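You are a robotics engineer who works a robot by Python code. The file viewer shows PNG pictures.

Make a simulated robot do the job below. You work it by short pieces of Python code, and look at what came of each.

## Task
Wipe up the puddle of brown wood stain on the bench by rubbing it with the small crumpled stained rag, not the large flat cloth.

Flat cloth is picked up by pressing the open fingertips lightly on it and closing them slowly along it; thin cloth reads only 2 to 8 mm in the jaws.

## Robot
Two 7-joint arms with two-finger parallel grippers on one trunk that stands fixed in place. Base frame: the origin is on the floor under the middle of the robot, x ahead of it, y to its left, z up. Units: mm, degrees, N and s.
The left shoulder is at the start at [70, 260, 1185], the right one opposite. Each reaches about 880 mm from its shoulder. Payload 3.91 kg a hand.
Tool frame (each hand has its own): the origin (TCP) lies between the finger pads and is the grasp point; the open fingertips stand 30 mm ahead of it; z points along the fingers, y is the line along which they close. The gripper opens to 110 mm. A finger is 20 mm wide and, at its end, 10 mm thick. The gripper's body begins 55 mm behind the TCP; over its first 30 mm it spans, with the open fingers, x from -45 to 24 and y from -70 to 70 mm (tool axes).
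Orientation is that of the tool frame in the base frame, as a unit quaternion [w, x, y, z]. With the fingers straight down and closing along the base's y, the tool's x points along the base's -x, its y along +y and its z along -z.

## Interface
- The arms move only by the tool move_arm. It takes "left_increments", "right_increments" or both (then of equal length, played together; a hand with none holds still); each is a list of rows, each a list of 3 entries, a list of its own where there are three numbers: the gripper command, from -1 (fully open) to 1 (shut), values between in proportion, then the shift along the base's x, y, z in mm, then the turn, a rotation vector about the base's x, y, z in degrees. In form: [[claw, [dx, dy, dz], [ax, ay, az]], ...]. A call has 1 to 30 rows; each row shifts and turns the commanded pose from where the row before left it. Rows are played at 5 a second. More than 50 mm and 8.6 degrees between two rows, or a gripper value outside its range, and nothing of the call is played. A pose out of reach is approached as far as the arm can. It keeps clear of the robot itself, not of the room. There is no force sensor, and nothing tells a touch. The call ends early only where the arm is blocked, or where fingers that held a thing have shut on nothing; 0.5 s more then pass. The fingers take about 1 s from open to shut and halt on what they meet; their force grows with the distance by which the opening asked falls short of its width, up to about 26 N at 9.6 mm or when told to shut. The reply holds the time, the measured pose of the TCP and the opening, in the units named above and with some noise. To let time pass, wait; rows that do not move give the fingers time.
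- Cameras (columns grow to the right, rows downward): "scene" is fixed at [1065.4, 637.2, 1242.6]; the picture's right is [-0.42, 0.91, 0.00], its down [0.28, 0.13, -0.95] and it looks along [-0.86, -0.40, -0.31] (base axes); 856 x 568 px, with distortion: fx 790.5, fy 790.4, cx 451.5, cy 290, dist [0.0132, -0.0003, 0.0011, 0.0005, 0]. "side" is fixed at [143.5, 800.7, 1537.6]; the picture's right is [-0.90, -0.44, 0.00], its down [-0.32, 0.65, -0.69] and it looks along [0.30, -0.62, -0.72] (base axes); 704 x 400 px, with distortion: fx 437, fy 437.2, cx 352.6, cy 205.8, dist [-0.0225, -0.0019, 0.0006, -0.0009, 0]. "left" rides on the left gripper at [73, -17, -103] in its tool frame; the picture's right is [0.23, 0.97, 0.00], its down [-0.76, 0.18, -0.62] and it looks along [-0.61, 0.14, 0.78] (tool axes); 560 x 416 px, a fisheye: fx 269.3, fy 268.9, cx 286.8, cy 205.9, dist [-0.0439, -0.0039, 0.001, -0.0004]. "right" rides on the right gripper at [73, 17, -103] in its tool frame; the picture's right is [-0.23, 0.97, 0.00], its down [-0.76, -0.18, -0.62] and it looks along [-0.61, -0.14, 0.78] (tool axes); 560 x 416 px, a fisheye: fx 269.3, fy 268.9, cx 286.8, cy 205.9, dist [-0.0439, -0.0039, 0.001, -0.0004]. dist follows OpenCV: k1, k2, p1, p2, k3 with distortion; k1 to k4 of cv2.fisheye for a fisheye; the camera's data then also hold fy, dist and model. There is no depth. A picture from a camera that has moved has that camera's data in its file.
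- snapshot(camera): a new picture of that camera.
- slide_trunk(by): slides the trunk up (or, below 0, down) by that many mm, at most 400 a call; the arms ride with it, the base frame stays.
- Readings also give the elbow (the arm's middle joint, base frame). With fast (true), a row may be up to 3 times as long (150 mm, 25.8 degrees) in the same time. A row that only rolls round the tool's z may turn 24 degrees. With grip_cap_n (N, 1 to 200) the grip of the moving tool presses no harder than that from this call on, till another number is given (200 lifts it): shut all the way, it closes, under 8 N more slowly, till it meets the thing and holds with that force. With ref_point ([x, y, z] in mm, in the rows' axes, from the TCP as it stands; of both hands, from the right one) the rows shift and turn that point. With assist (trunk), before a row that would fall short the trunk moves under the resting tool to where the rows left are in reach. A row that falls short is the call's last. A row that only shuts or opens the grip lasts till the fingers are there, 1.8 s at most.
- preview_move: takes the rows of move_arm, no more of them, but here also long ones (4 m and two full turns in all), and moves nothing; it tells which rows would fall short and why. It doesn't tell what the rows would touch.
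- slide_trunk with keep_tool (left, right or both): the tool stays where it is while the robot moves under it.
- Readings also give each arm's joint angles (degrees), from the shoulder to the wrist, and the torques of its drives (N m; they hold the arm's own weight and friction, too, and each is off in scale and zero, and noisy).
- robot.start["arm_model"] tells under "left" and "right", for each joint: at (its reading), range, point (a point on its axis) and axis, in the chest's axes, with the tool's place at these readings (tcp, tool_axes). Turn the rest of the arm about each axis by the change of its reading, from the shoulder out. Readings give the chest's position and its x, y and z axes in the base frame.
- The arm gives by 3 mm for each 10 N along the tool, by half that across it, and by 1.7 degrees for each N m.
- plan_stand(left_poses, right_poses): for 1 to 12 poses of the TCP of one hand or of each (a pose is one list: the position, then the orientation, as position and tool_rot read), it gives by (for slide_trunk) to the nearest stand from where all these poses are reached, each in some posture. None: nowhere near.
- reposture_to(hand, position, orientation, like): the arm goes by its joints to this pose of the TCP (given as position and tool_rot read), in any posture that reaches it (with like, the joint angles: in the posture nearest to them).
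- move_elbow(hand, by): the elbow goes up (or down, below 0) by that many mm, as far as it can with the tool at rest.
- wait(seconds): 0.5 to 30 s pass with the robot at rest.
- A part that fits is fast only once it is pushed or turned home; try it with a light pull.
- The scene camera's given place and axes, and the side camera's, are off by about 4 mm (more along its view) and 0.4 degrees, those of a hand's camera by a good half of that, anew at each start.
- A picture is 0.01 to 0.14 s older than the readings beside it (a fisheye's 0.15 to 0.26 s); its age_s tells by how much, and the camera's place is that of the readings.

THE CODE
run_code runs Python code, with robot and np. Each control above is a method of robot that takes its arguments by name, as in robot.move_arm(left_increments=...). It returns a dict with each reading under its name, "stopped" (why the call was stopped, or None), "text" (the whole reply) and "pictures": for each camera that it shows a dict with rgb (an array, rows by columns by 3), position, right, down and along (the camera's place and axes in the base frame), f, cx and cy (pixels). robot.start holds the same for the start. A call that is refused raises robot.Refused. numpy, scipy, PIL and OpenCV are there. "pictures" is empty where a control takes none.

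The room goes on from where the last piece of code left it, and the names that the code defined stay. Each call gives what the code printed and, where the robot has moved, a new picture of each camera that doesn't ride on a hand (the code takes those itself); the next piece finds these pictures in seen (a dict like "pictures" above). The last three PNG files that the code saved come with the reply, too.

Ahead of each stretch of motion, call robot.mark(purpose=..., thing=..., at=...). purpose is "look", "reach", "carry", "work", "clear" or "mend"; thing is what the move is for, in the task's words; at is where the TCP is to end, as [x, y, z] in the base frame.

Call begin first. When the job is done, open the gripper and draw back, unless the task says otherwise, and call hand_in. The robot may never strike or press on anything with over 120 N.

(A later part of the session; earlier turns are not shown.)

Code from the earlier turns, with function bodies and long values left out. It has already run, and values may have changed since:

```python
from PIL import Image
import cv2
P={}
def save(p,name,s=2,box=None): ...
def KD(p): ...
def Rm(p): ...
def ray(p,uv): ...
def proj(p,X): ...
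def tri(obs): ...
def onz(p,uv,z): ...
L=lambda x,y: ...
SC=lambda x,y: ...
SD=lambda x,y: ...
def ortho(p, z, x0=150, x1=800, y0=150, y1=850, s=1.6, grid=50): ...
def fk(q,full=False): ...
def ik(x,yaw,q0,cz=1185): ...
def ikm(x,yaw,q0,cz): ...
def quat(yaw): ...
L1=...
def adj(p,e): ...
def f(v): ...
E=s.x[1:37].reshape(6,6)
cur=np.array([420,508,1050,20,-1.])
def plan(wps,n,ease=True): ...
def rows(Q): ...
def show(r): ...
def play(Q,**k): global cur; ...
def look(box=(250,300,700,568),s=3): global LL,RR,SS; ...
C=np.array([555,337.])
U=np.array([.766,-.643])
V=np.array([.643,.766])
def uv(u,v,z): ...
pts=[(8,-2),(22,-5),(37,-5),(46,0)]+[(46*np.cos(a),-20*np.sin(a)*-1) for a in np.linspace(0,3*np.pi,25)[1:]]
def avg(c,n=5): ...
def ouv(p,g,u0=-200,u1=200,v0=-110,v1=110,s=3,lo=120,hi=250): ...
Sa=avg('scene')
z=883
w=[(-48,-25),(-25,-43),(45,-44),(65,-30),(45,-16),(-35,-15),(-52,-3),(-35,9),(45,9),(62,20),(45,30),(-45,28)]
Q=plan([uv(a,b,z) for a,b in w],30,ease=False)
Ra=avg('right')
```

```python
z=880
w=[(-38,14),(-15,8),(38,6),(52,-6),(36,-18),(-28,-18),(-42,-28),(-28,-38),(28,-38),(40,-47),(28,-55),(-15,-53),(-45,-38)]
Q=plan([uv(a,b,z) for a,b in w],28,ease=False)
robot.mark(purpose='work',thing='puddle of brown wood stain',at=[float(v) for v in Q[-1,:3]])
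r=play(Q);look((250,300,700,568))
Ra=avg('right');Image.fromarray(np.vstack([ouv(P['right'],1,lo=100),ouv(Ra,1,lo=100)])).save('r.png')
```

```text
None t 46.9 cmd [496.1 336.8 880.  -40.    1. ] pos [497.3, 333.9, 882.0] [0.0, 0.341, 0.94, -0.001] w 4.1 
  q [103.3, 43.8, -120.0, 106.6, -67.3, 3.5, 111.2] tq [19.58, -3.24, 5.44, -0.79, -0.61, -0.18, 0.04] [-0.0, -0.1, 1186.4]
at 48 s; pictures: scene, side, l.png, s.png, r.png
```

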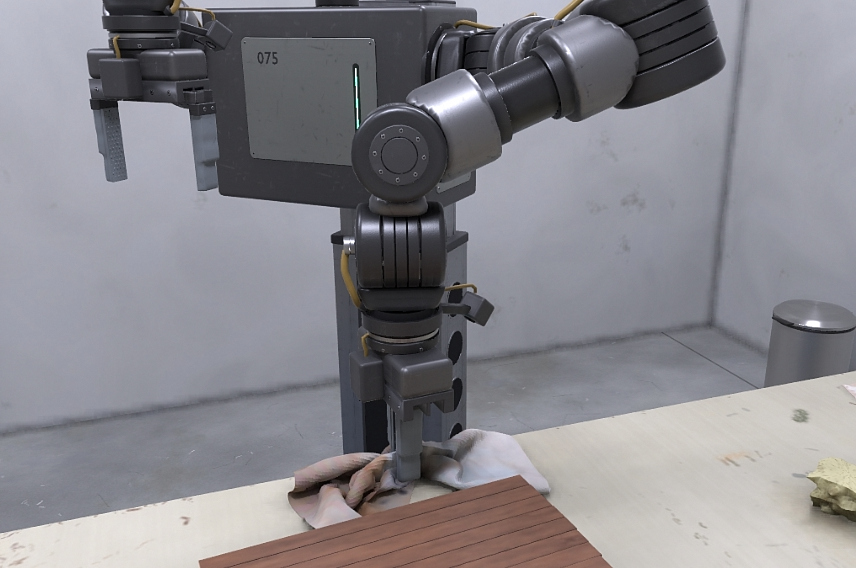

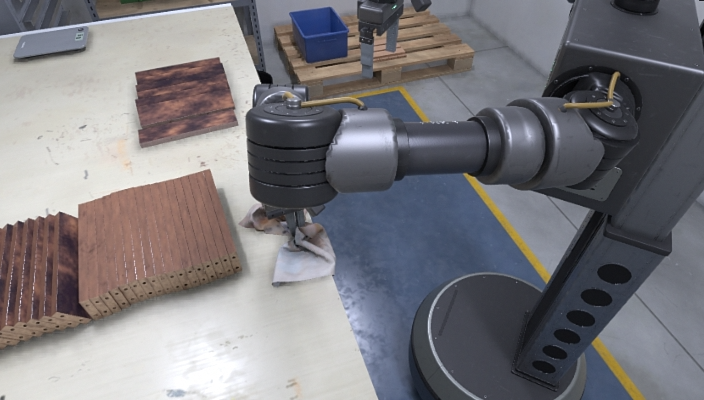

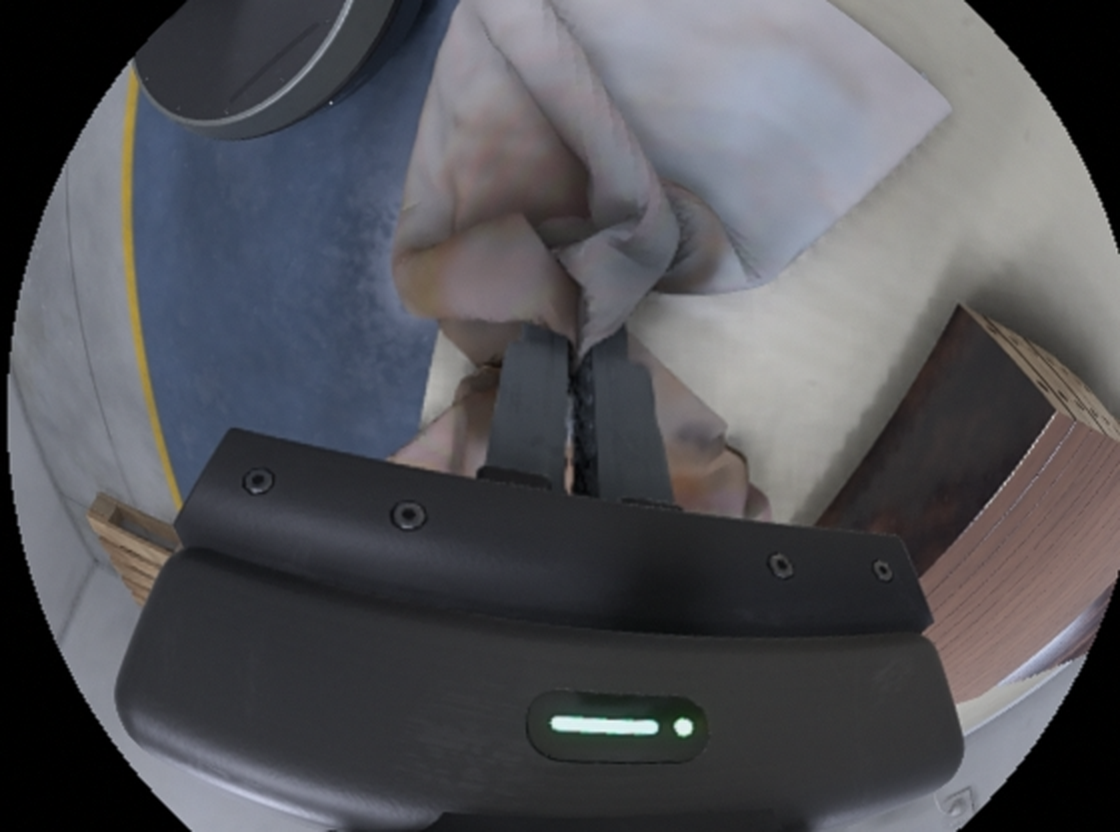

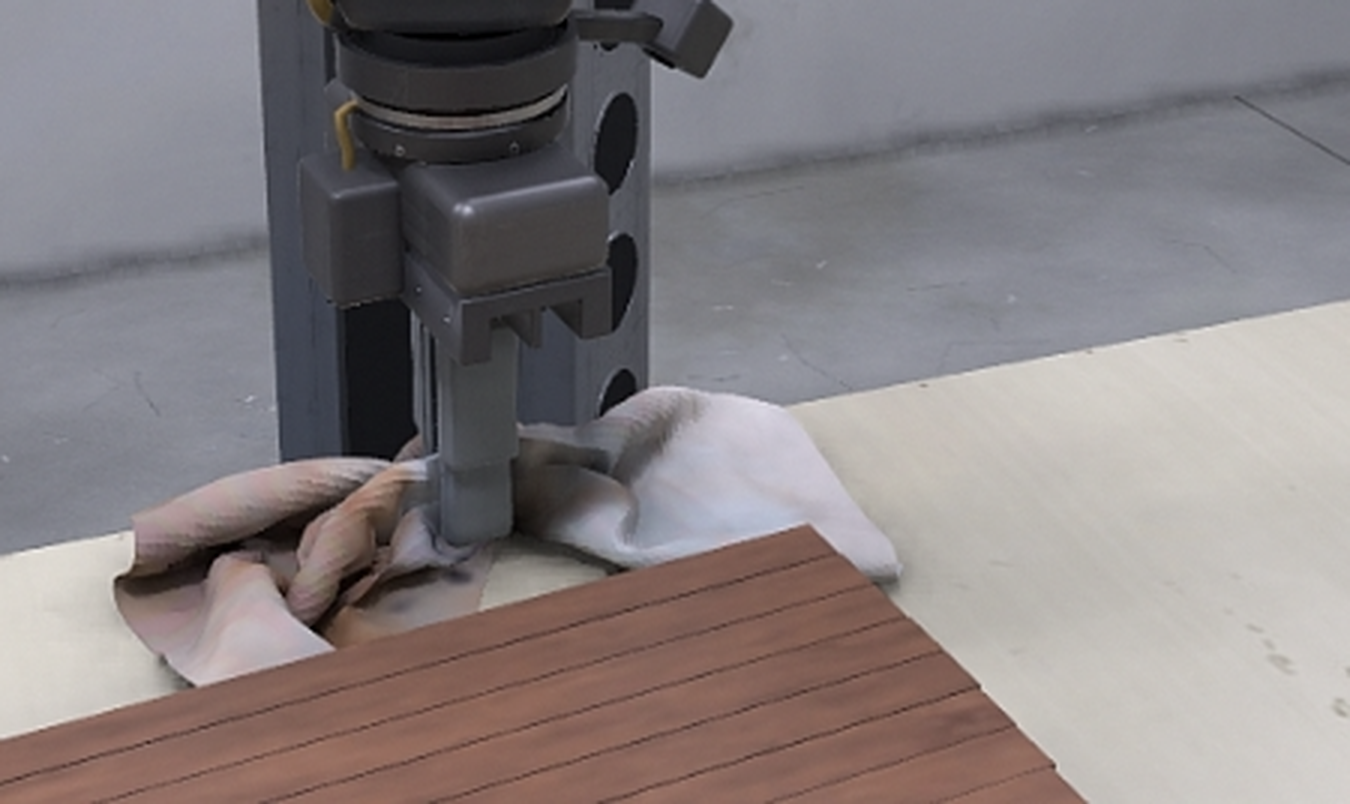

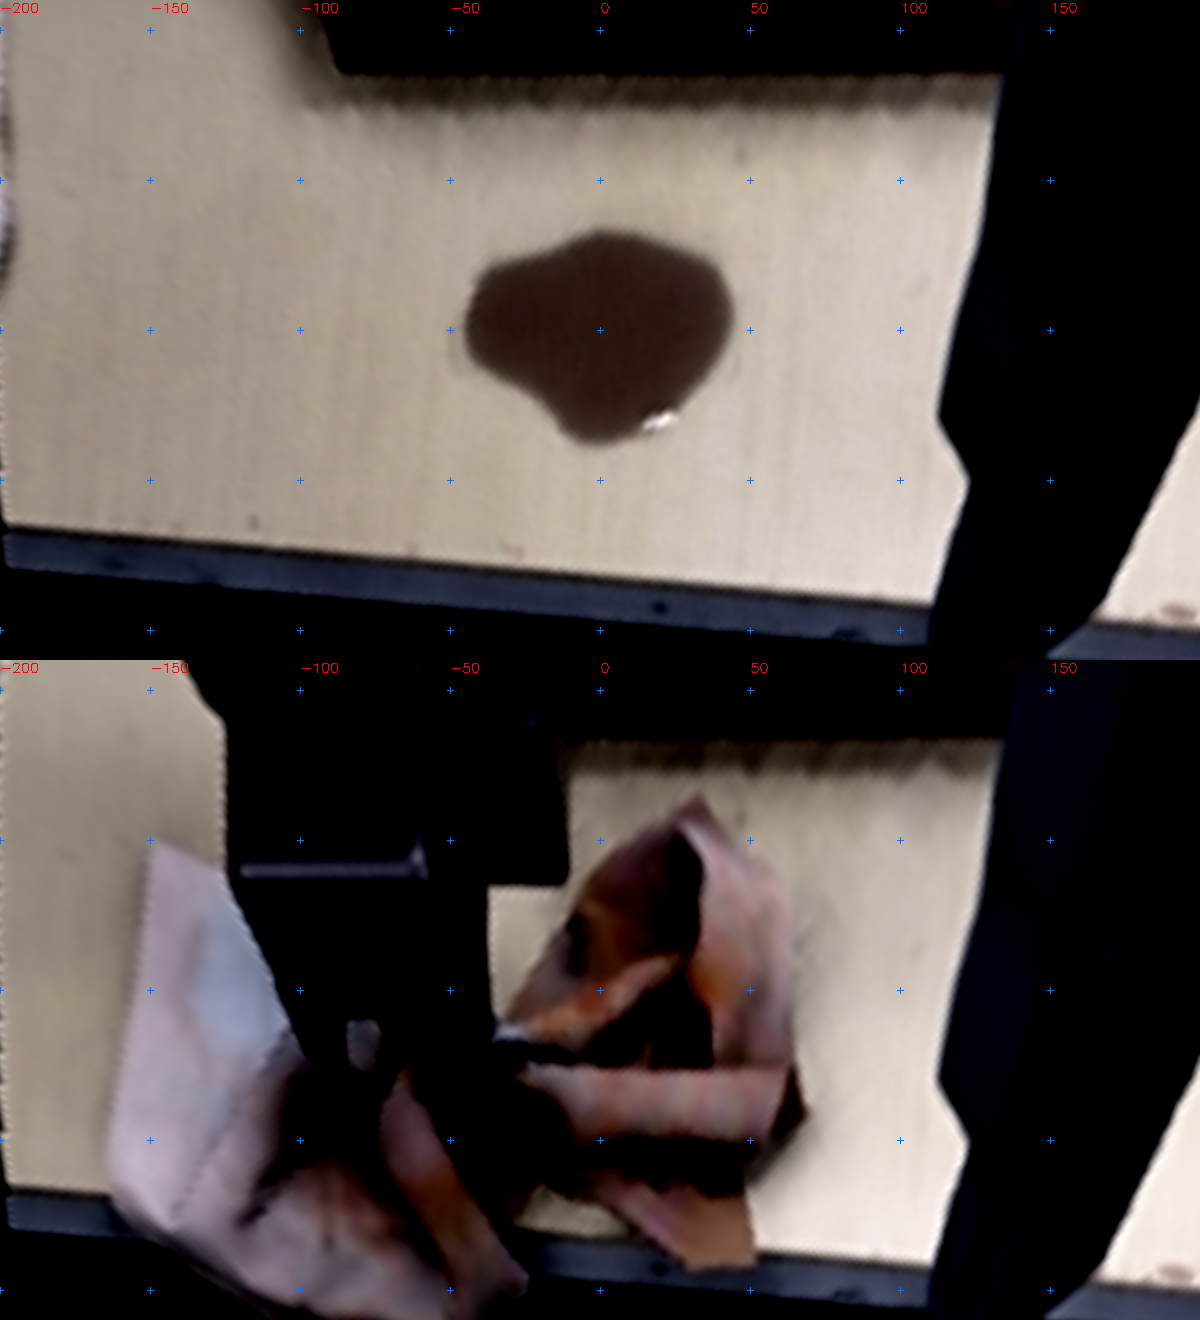

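```python
robot.mark(purpose='carry',thing='small crumpled stained rag',at=[440,440,1035])
Q=plan([[492,343,930,-40,1],[475,378,1005,-35,1],[440,440,1035,-20,1]],12)
r=play(Q);look((250,300,700,568))
Ra=avg('right');Sa=avg('scene')
Image.fromarray(np.vstack([ouv(P['right'],1,lo=130),ouv(Ra,1,lo=130)])).save('r.png')
```

```text
None t 50.5 cmd [ 440.  440. 1035.  -20.    1.] pos [440.9, 439.5, 1035.5] [0.0, 0.174, 0.985, -0.002] w 4.1 
  q [135.9, 57.7, -132.4, 114.3, -79.0, 20.1, 119.6] tq [15.04, -11.99, 7.37, -1.81, -0.09, -0.33, 0.12] [0.5, 0.4, 1186.1]
at 51 s; pictures: scene, side, l.png, s.png, r.png
```

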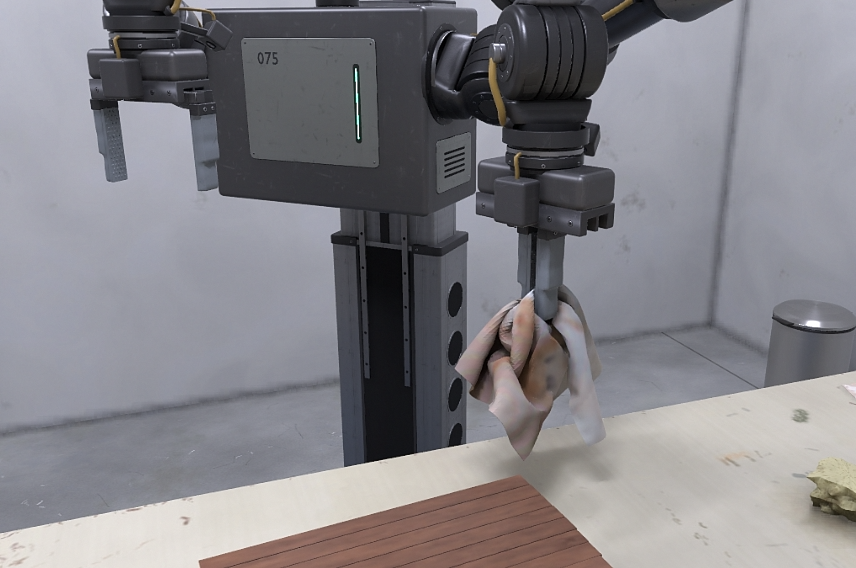

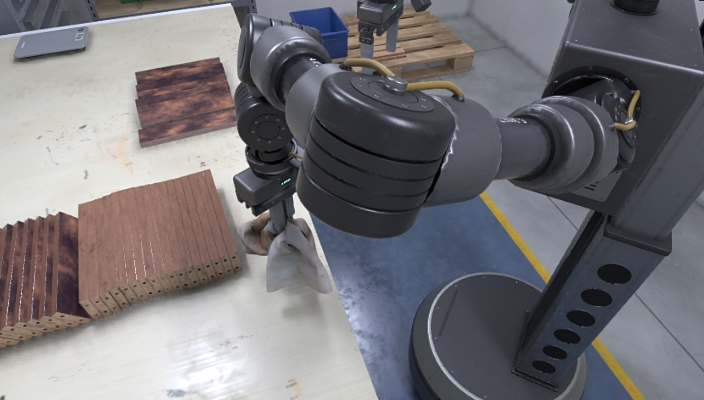

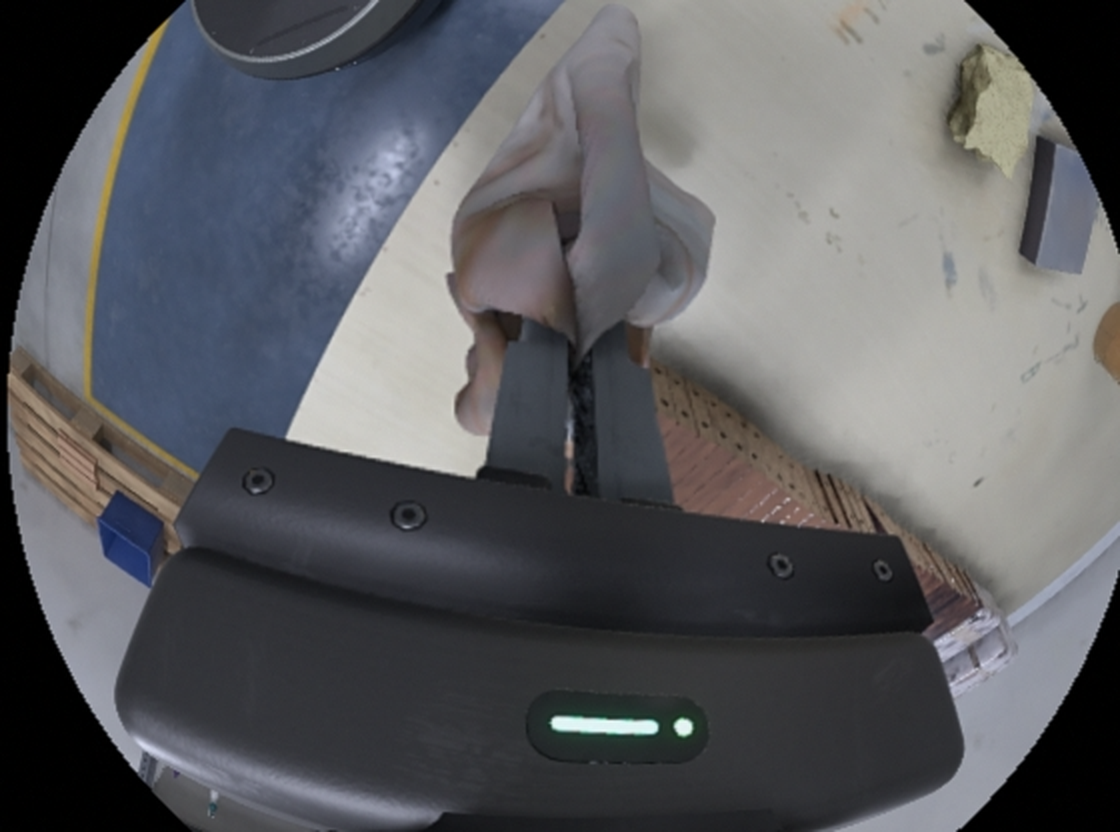

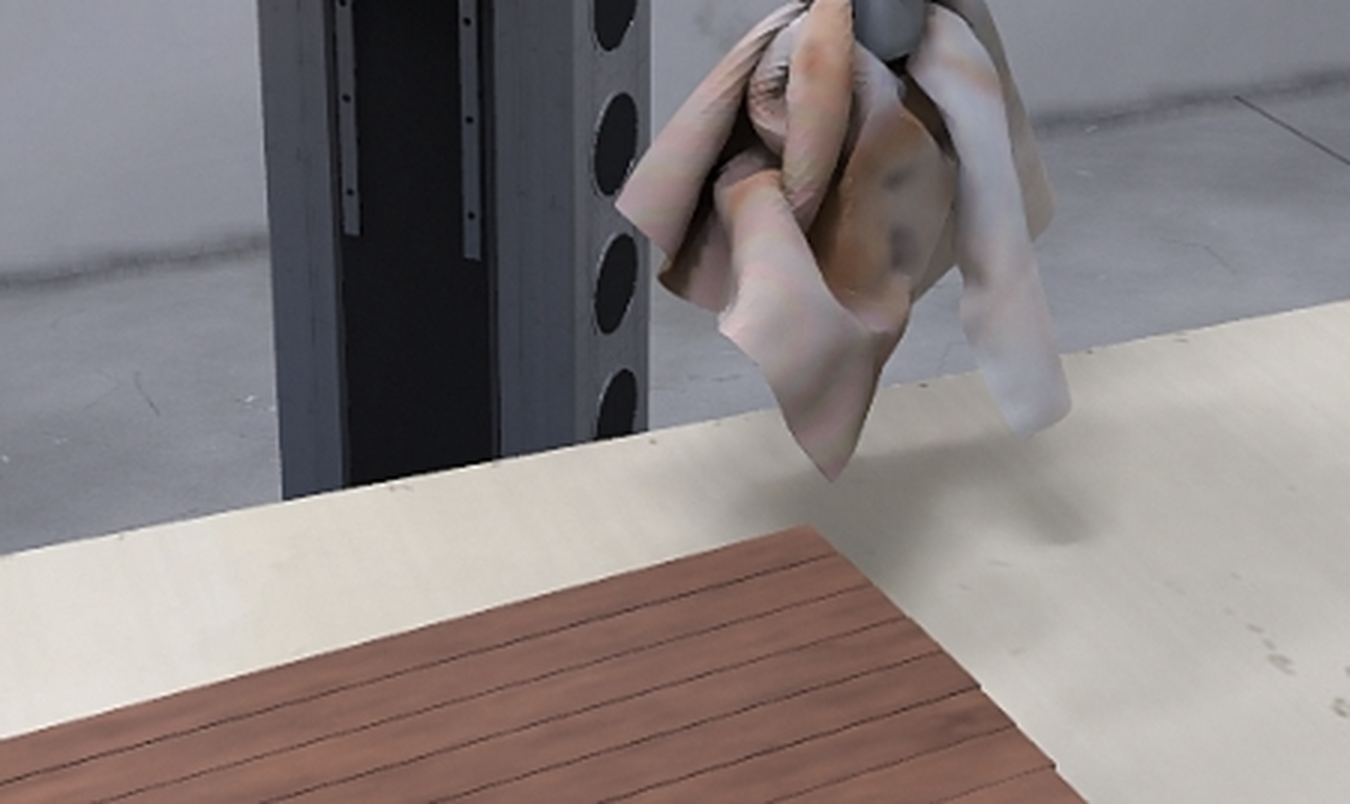

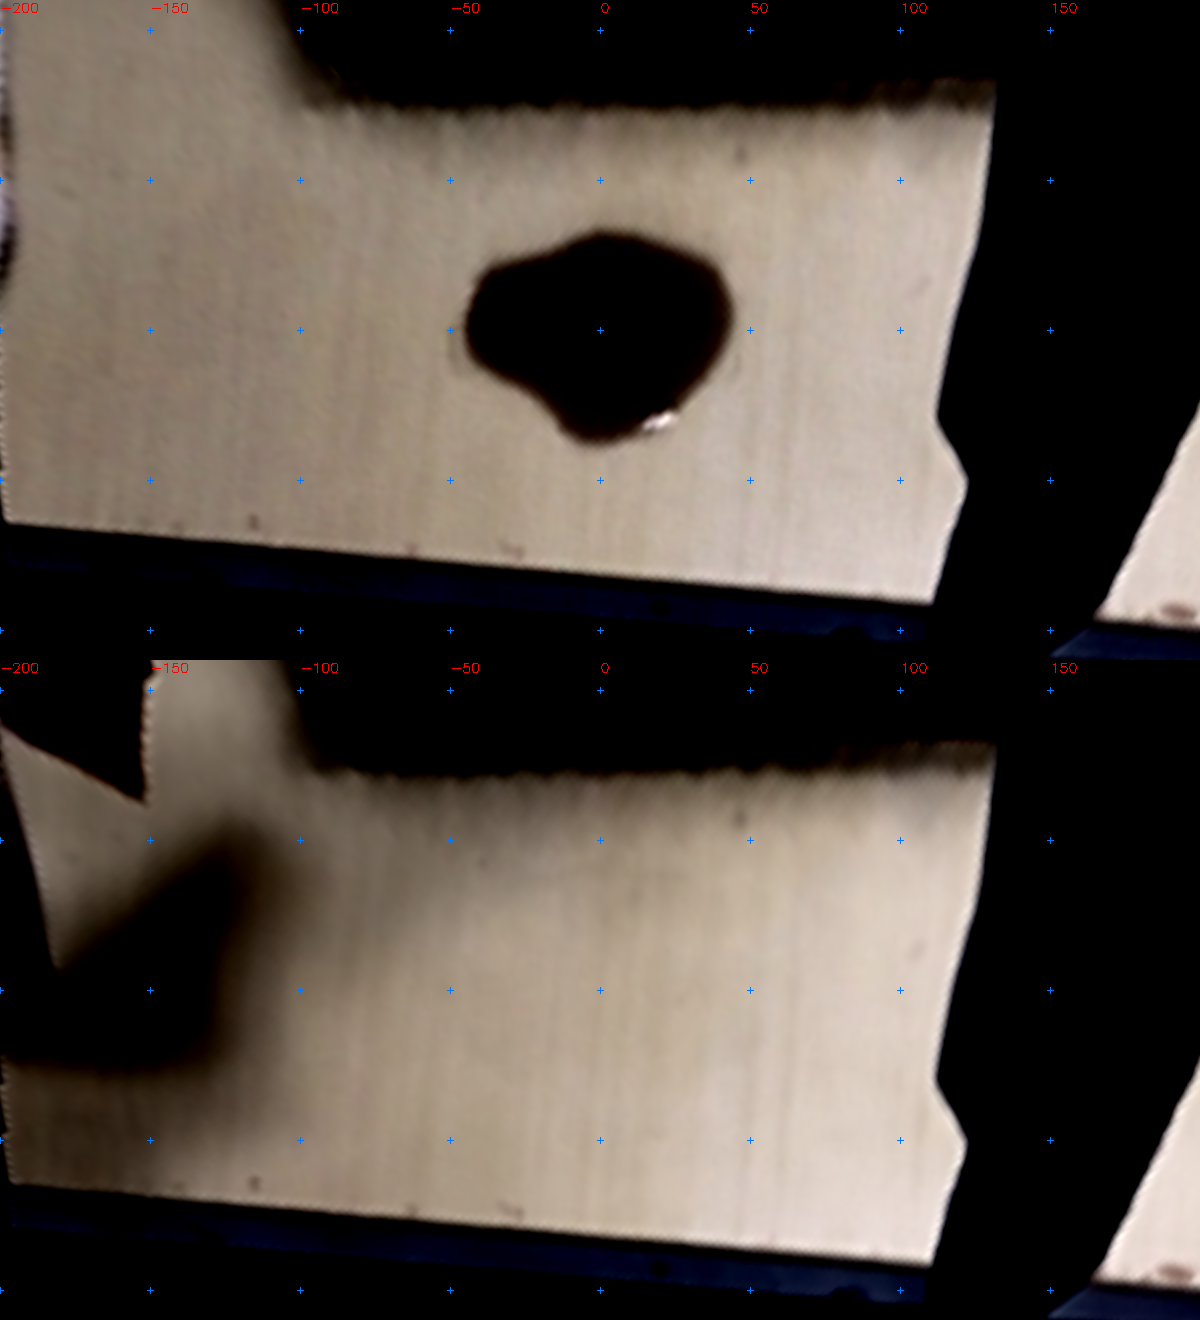

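```python
def hp(p,g):
    im=ouv(p,g,u0=-150,u1=200,v0=-100,v1=100,lo=0,hi=255).astype(np.float32);m=(im.min(2)>135).astype(np.float32)[...,None]
    b=cv2.GaussianBlur(im*m,(0,0),45)/(cv2.GaussianBlur(m,(0,0),45)[...,None]+1e-4)
    return (np.clip(128+(im-b)*9,0,255)*m).astype(np.uint8)
La=avg('left')
Image.fromarray(hp(Ra,1)).save('r.png');Image.fromarray(np.vstack([hp(P['scene'],3),hp(Sa,3)])).save('s.png');Image.fromarray(hp(La,0)).save('l.png')
```

```text
at 51 s; pictures: r.png, s.png, l.png
```

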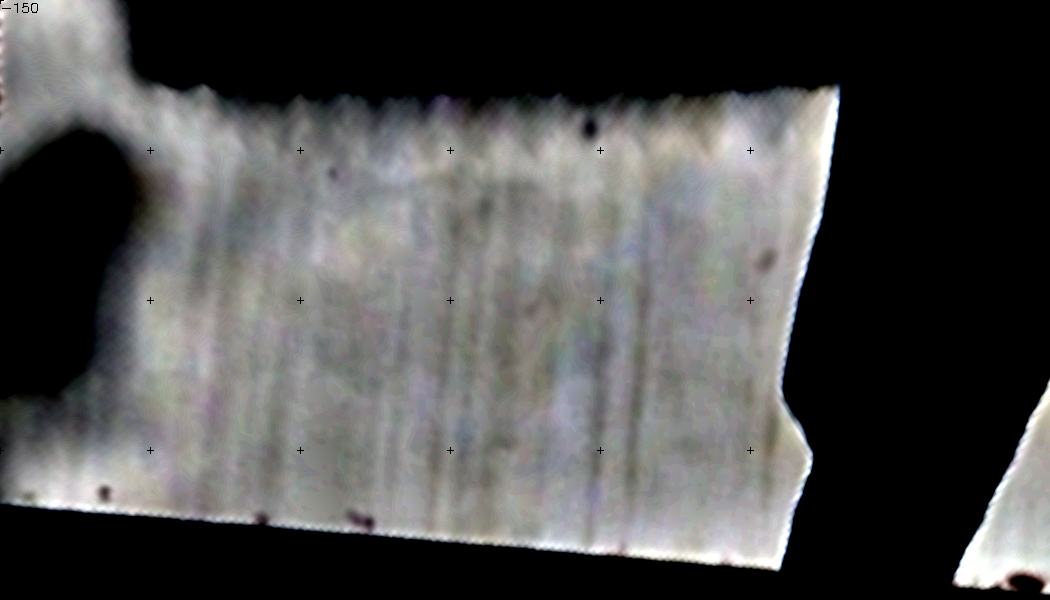

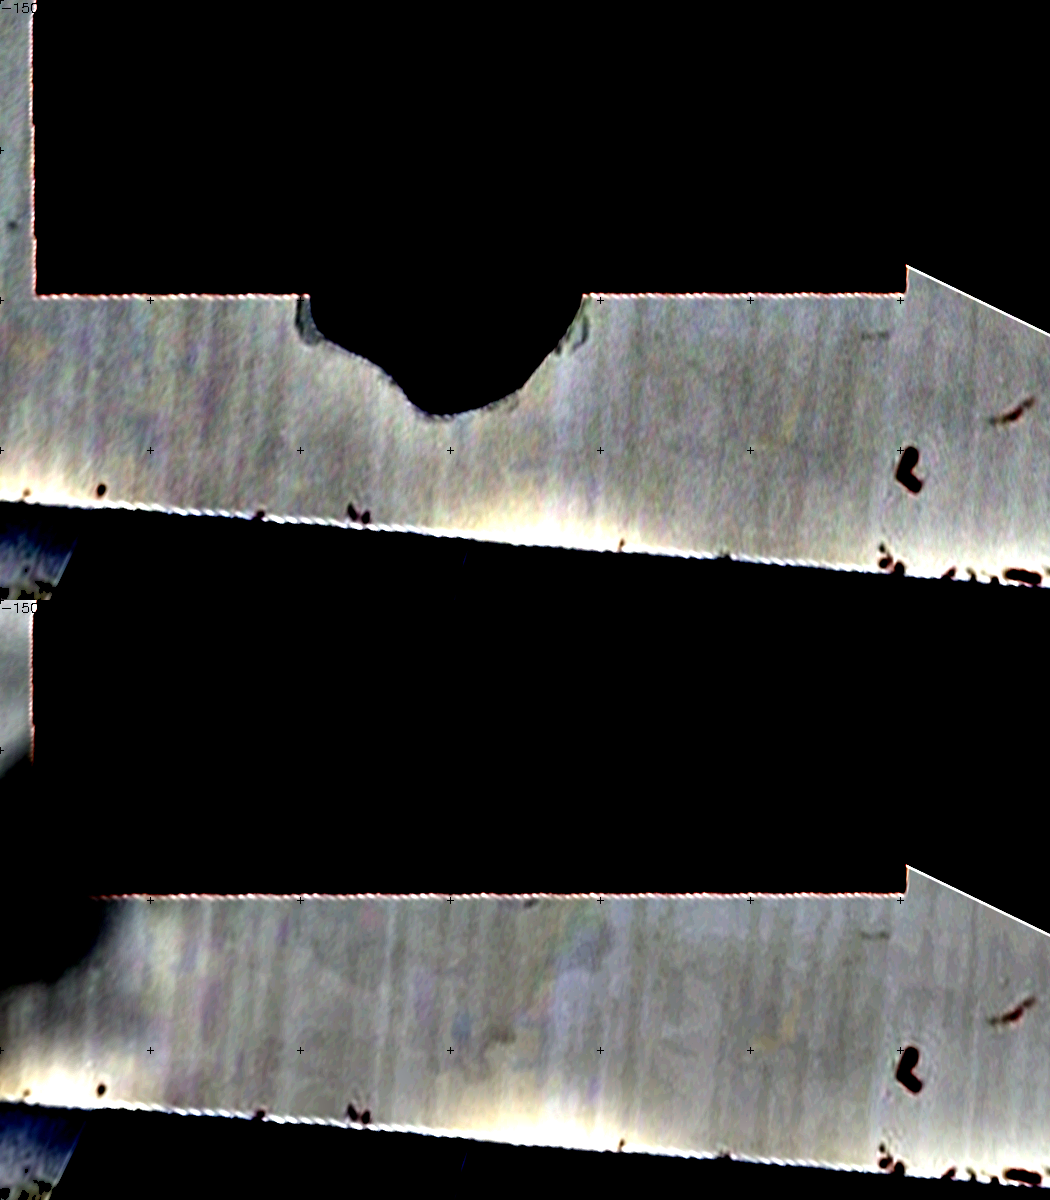

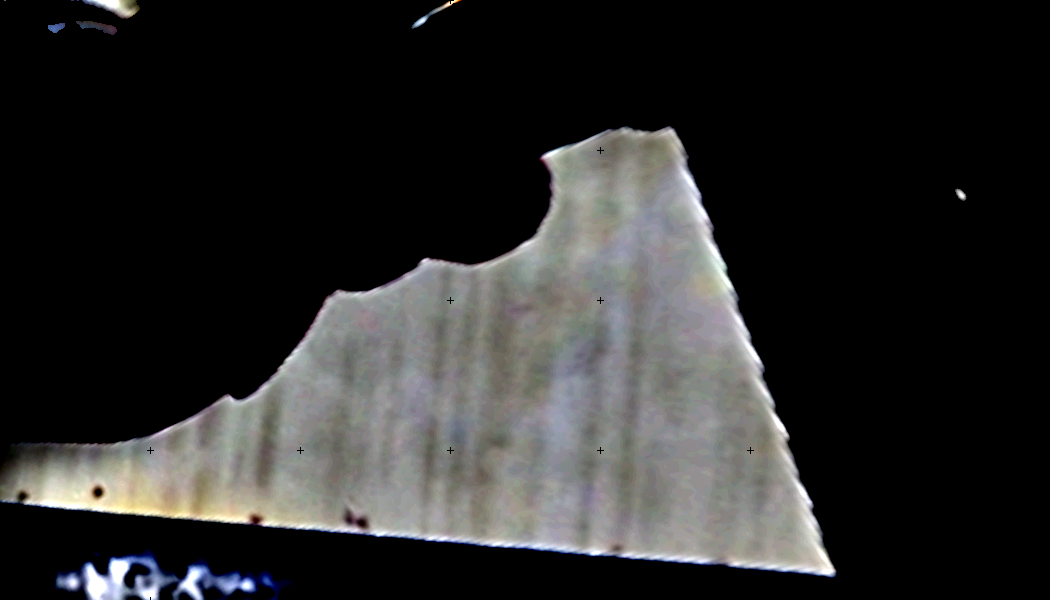

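```python
robot.mark(purpose='carry',thing='small crumpled stained rag',at=[384,576,895])
Q=plan([[412,510,1032,5,1],[394,552,985,20,1],[386,572,930,22,1],[384,576,895,22,1]],15)
pv=robot.preview_move(left_increments=rows(Q))['text'];print(pv,np.abs(np.diff(Q[:,3])).max())
if 'every row' in pv:
    r=play(Q);look((456,300,856,568))
```

```text
every row is in reach 5.989021982890112
None t 55.1 cmd [384. 576. 895.  22.   1.] pos [384.9, 574.0, 895.7] [-0.001, -0.19, 0.982, 0.001] w 4.0 
  q [120.8, 78.9, -132.7, 103.3, -76.8, 2.7, 134.5] tq [11.94, -10.71, 7.16, -0.08, 0.01, -0.25, 0.05] [0.3, 1.3, 1185.9]
at 55 s; pictures: scene, side, l.png, s.png, r.png
```

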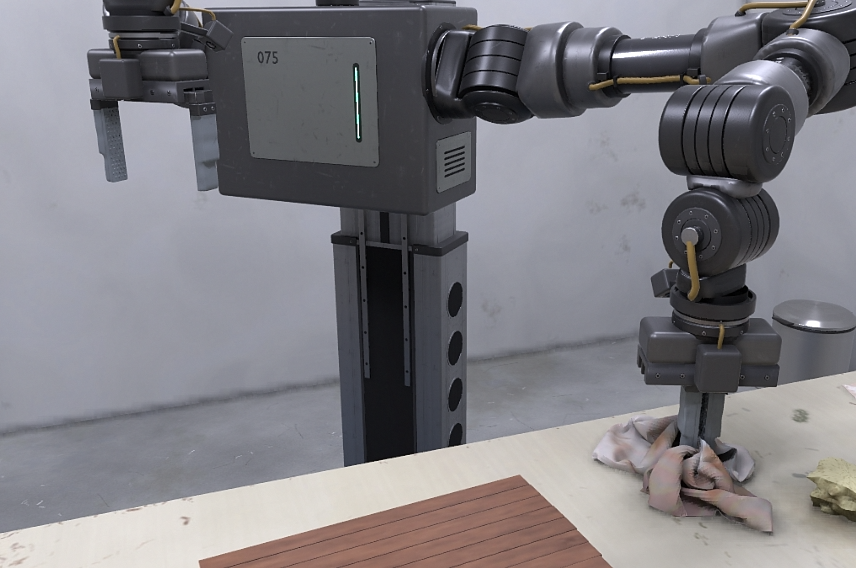

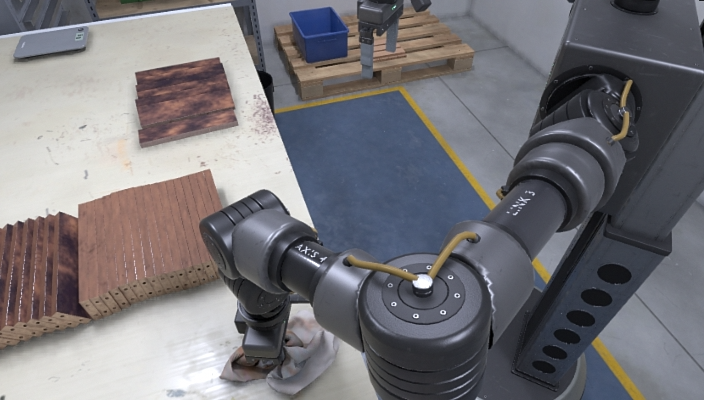

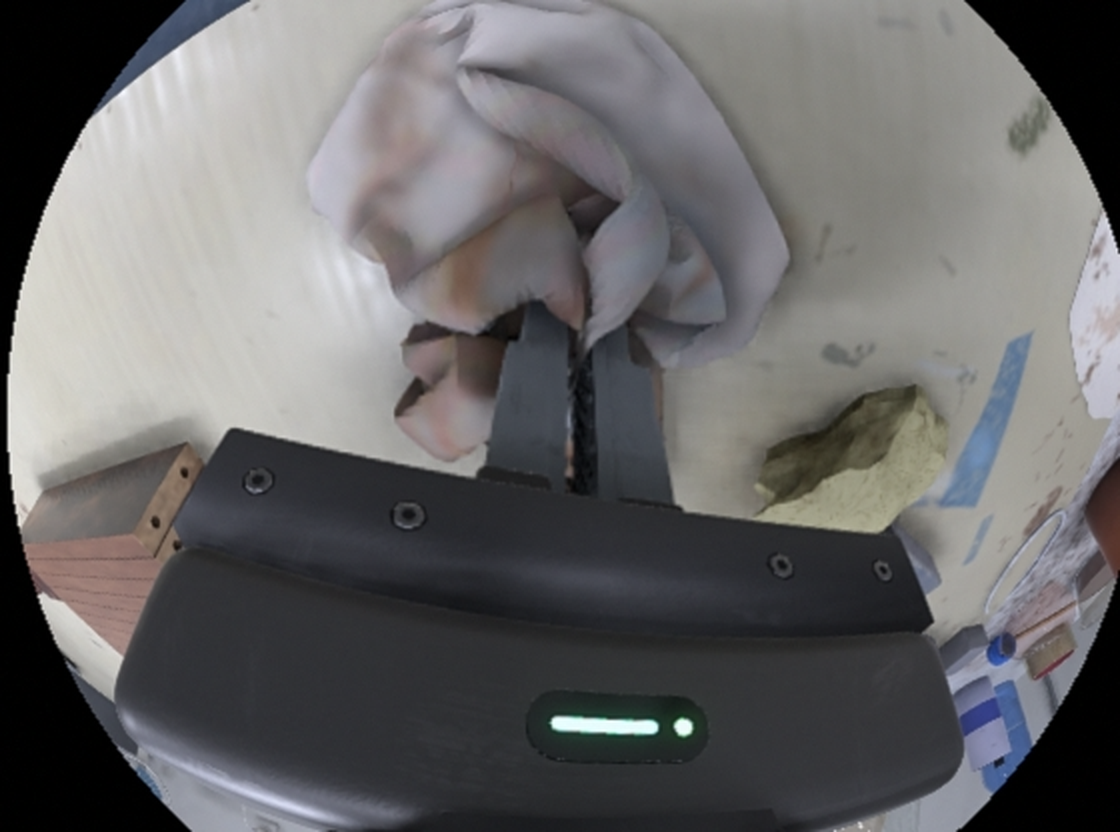

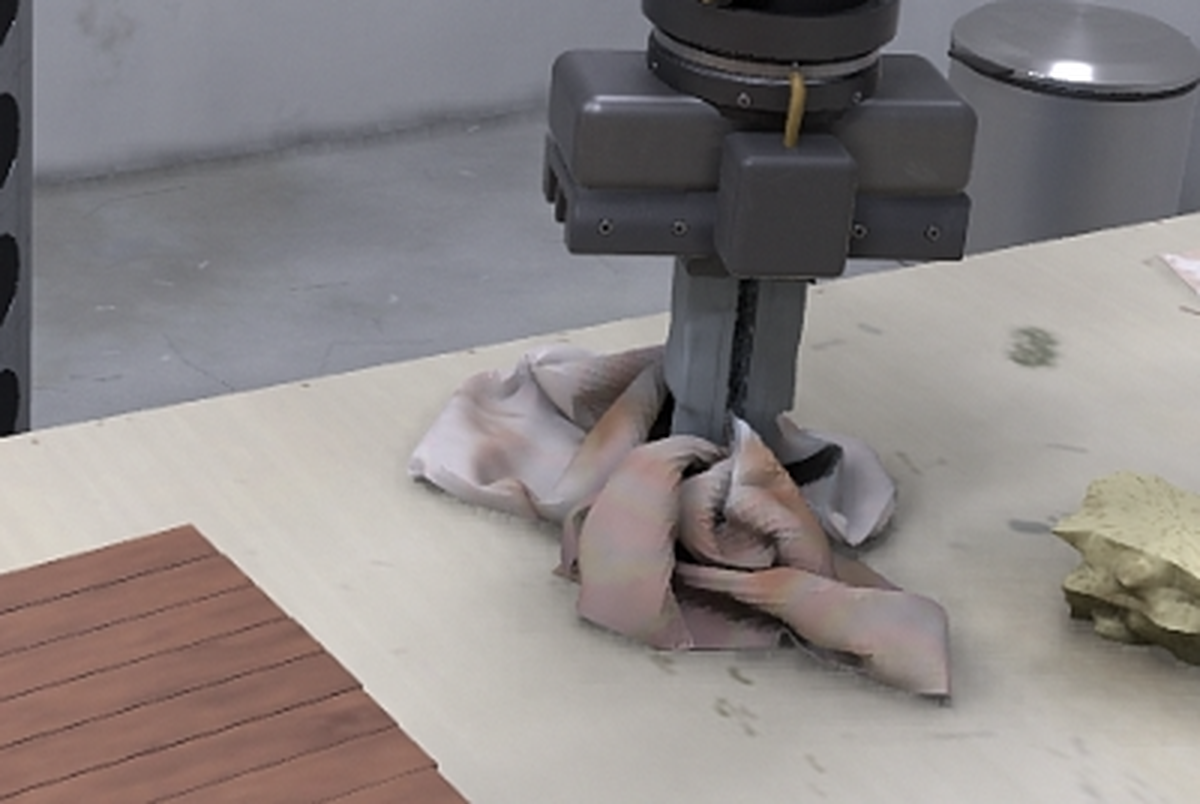

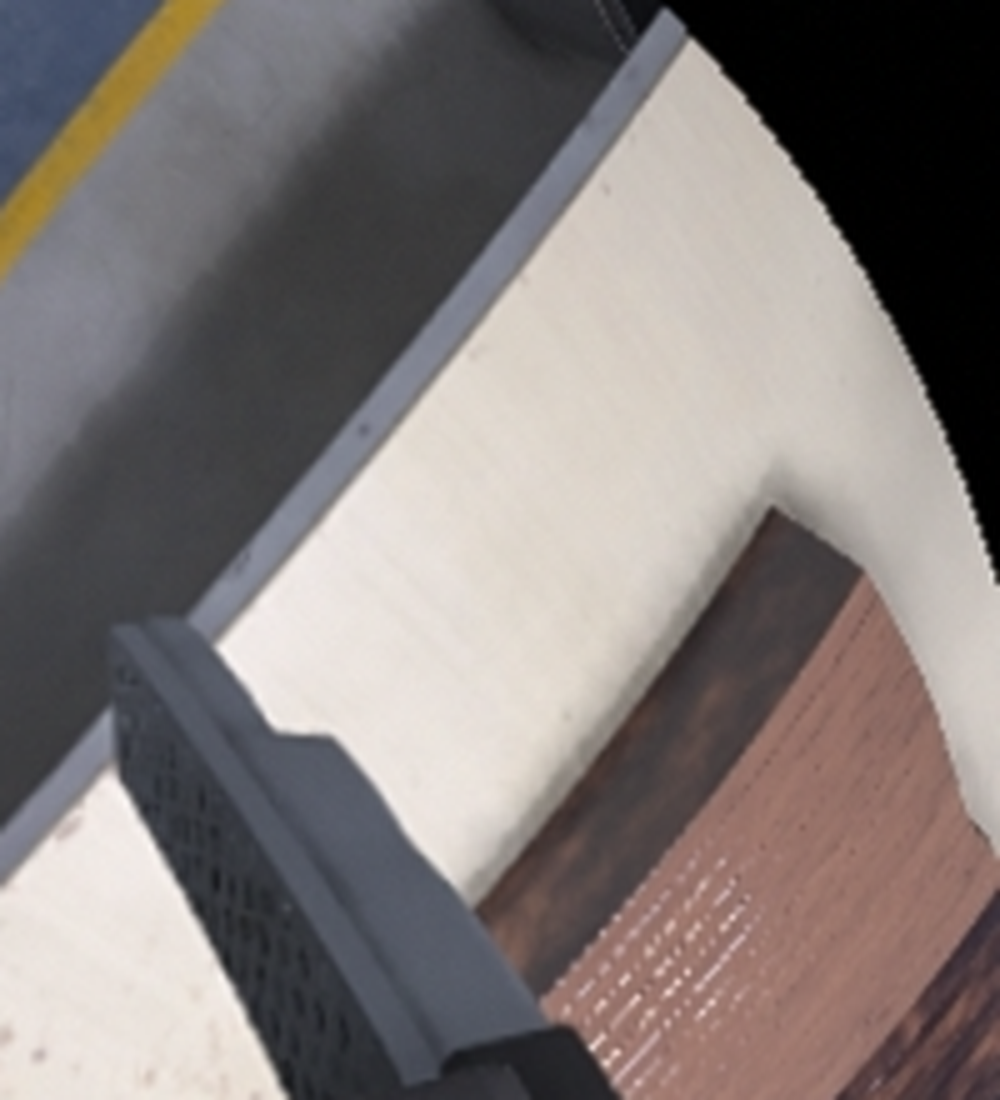

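```python
robot.mark(purpose='clear',thing='small crumpled stained rag',at=[420,508,1050])
Q0=np.array([cur,[384,576,895,22,.55],[384,576,896,22,.15],[384,576,898,22,-.15]])
c0=cur.copy();cur=Q0[-1].copy()
Q=np.vstack([Q0[:-1],plan([[387,571,940,22,-.6],[398,548,990,21,-1],[420,508,1050,20,-1]],10)]);cur=c0
r=play(Q);look((456,300,856,568))
La=avg('left');Image.fromarray(np.vstack([hp(L1,0),hp(La,0)])).save('r.png')
```

```text
None t 62.9 cmd [ 420.  508. 1050.   20.   -1.] pos [419.3, 504.8, 1051.3] [-0.002, -0.176, 0.984, 0.0] w 107.9 
  q [145.4, 63.6, -140.9, 109.3, -84.1, 20.9, 146.6] tq [13.28, -15.28, 7.55, -2.3, 0.0, -0.13, 0.03] [0.4, 1.2, 1185.4]
at 63 s; pictures: scene, side, l.png, s.png, r.png
```

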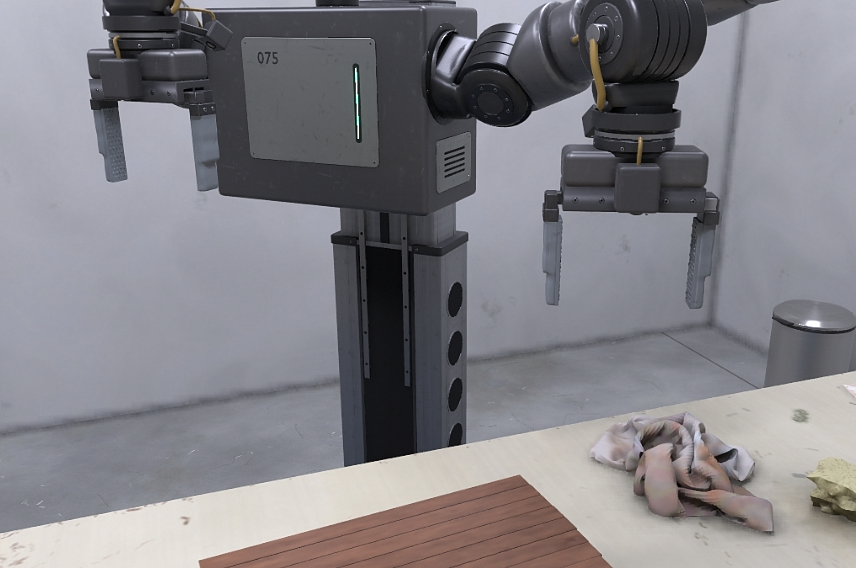

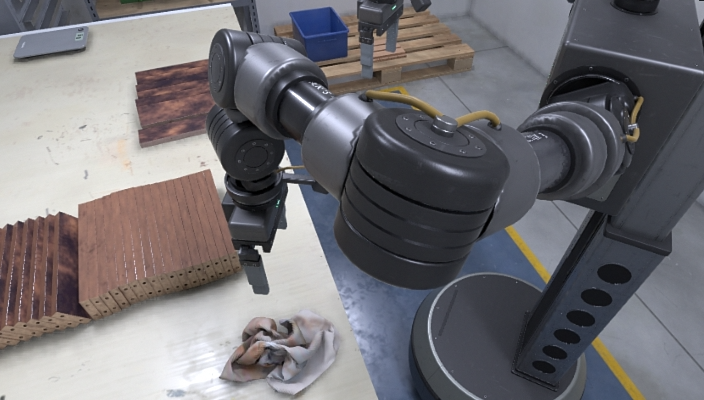

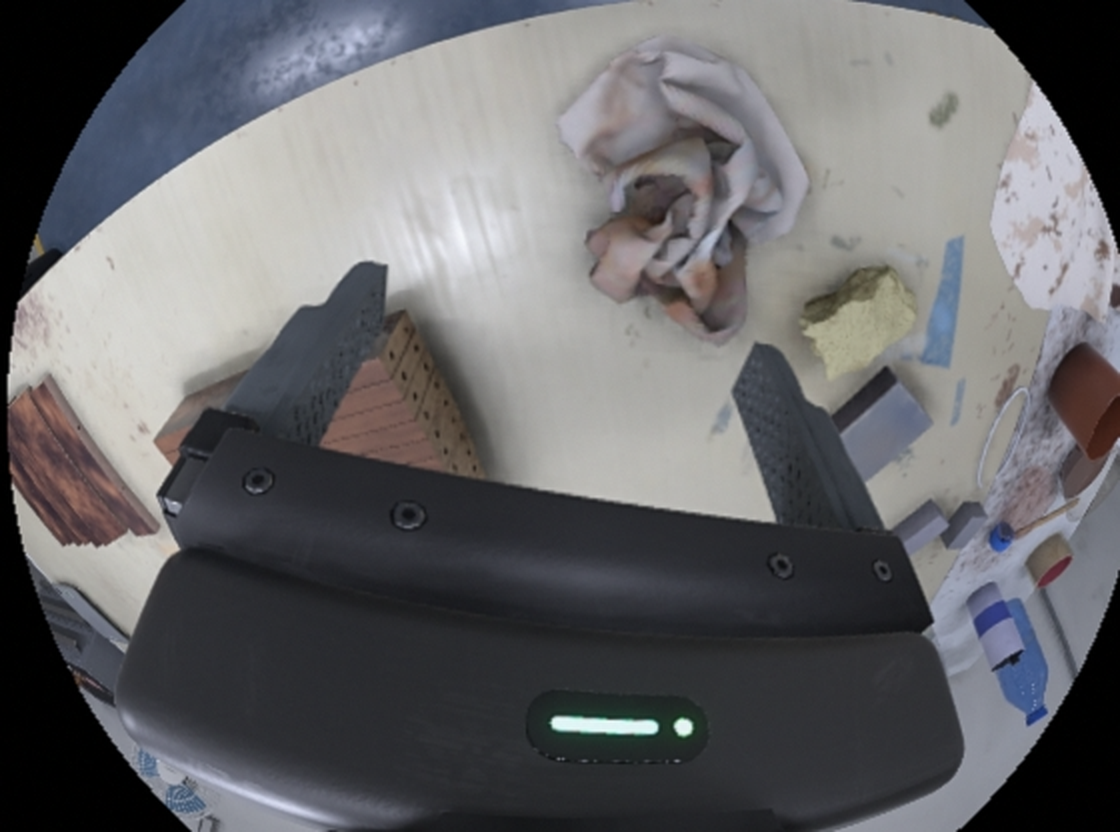

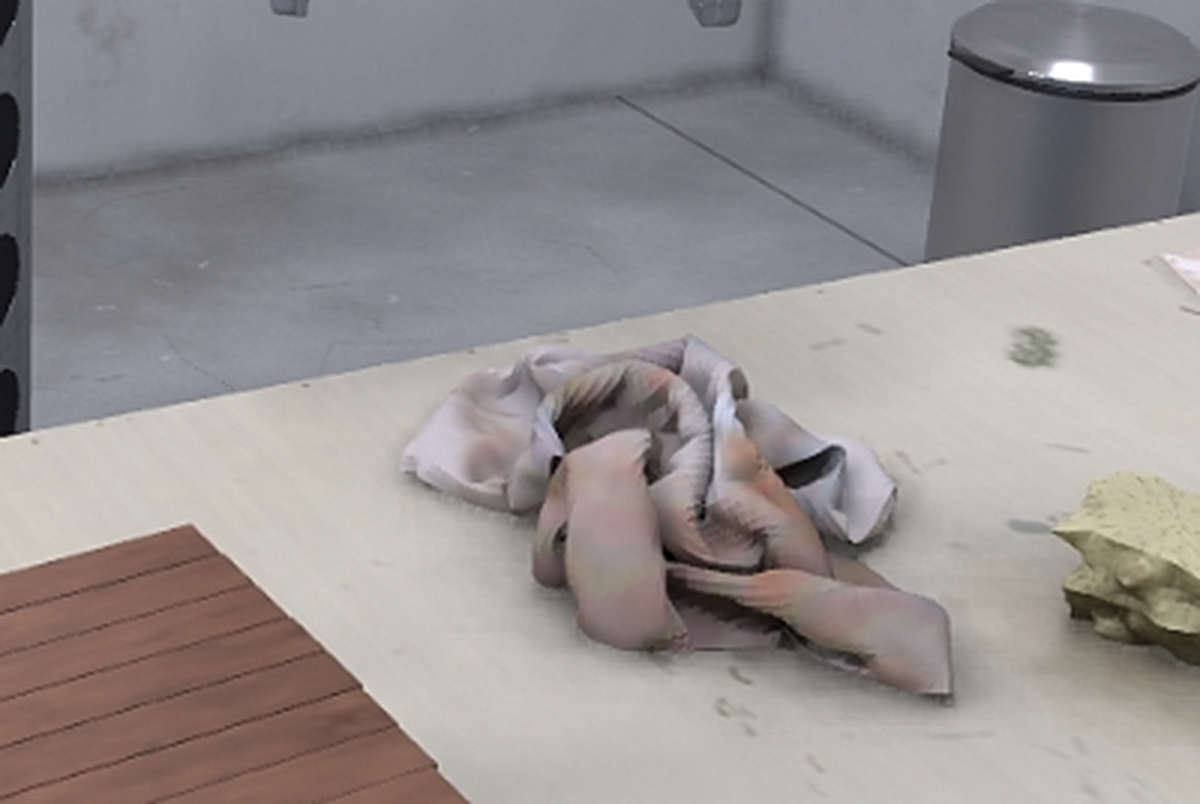

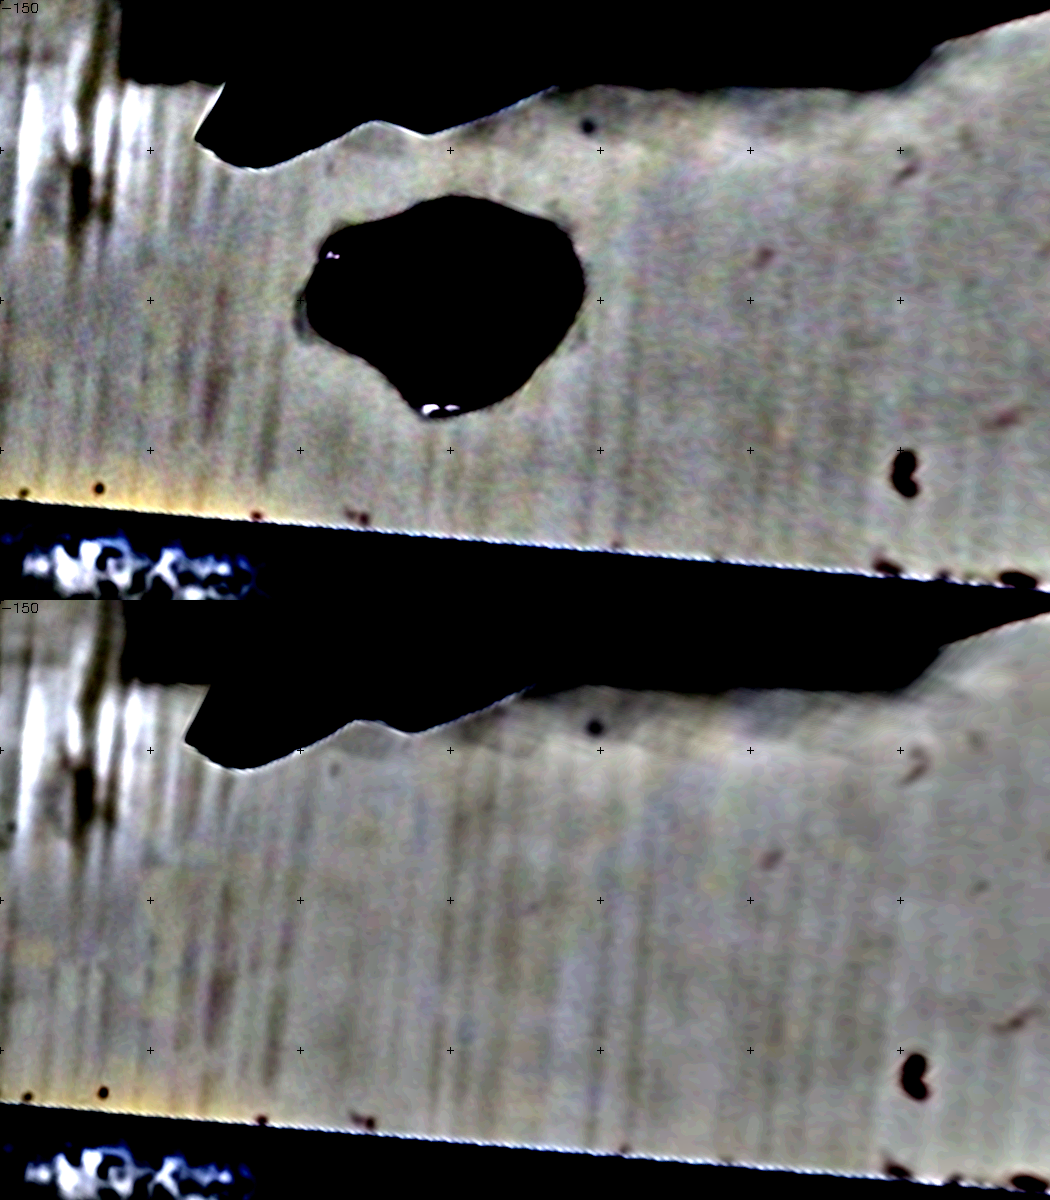

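Request:
hand_in()

```text
Handed in.
```

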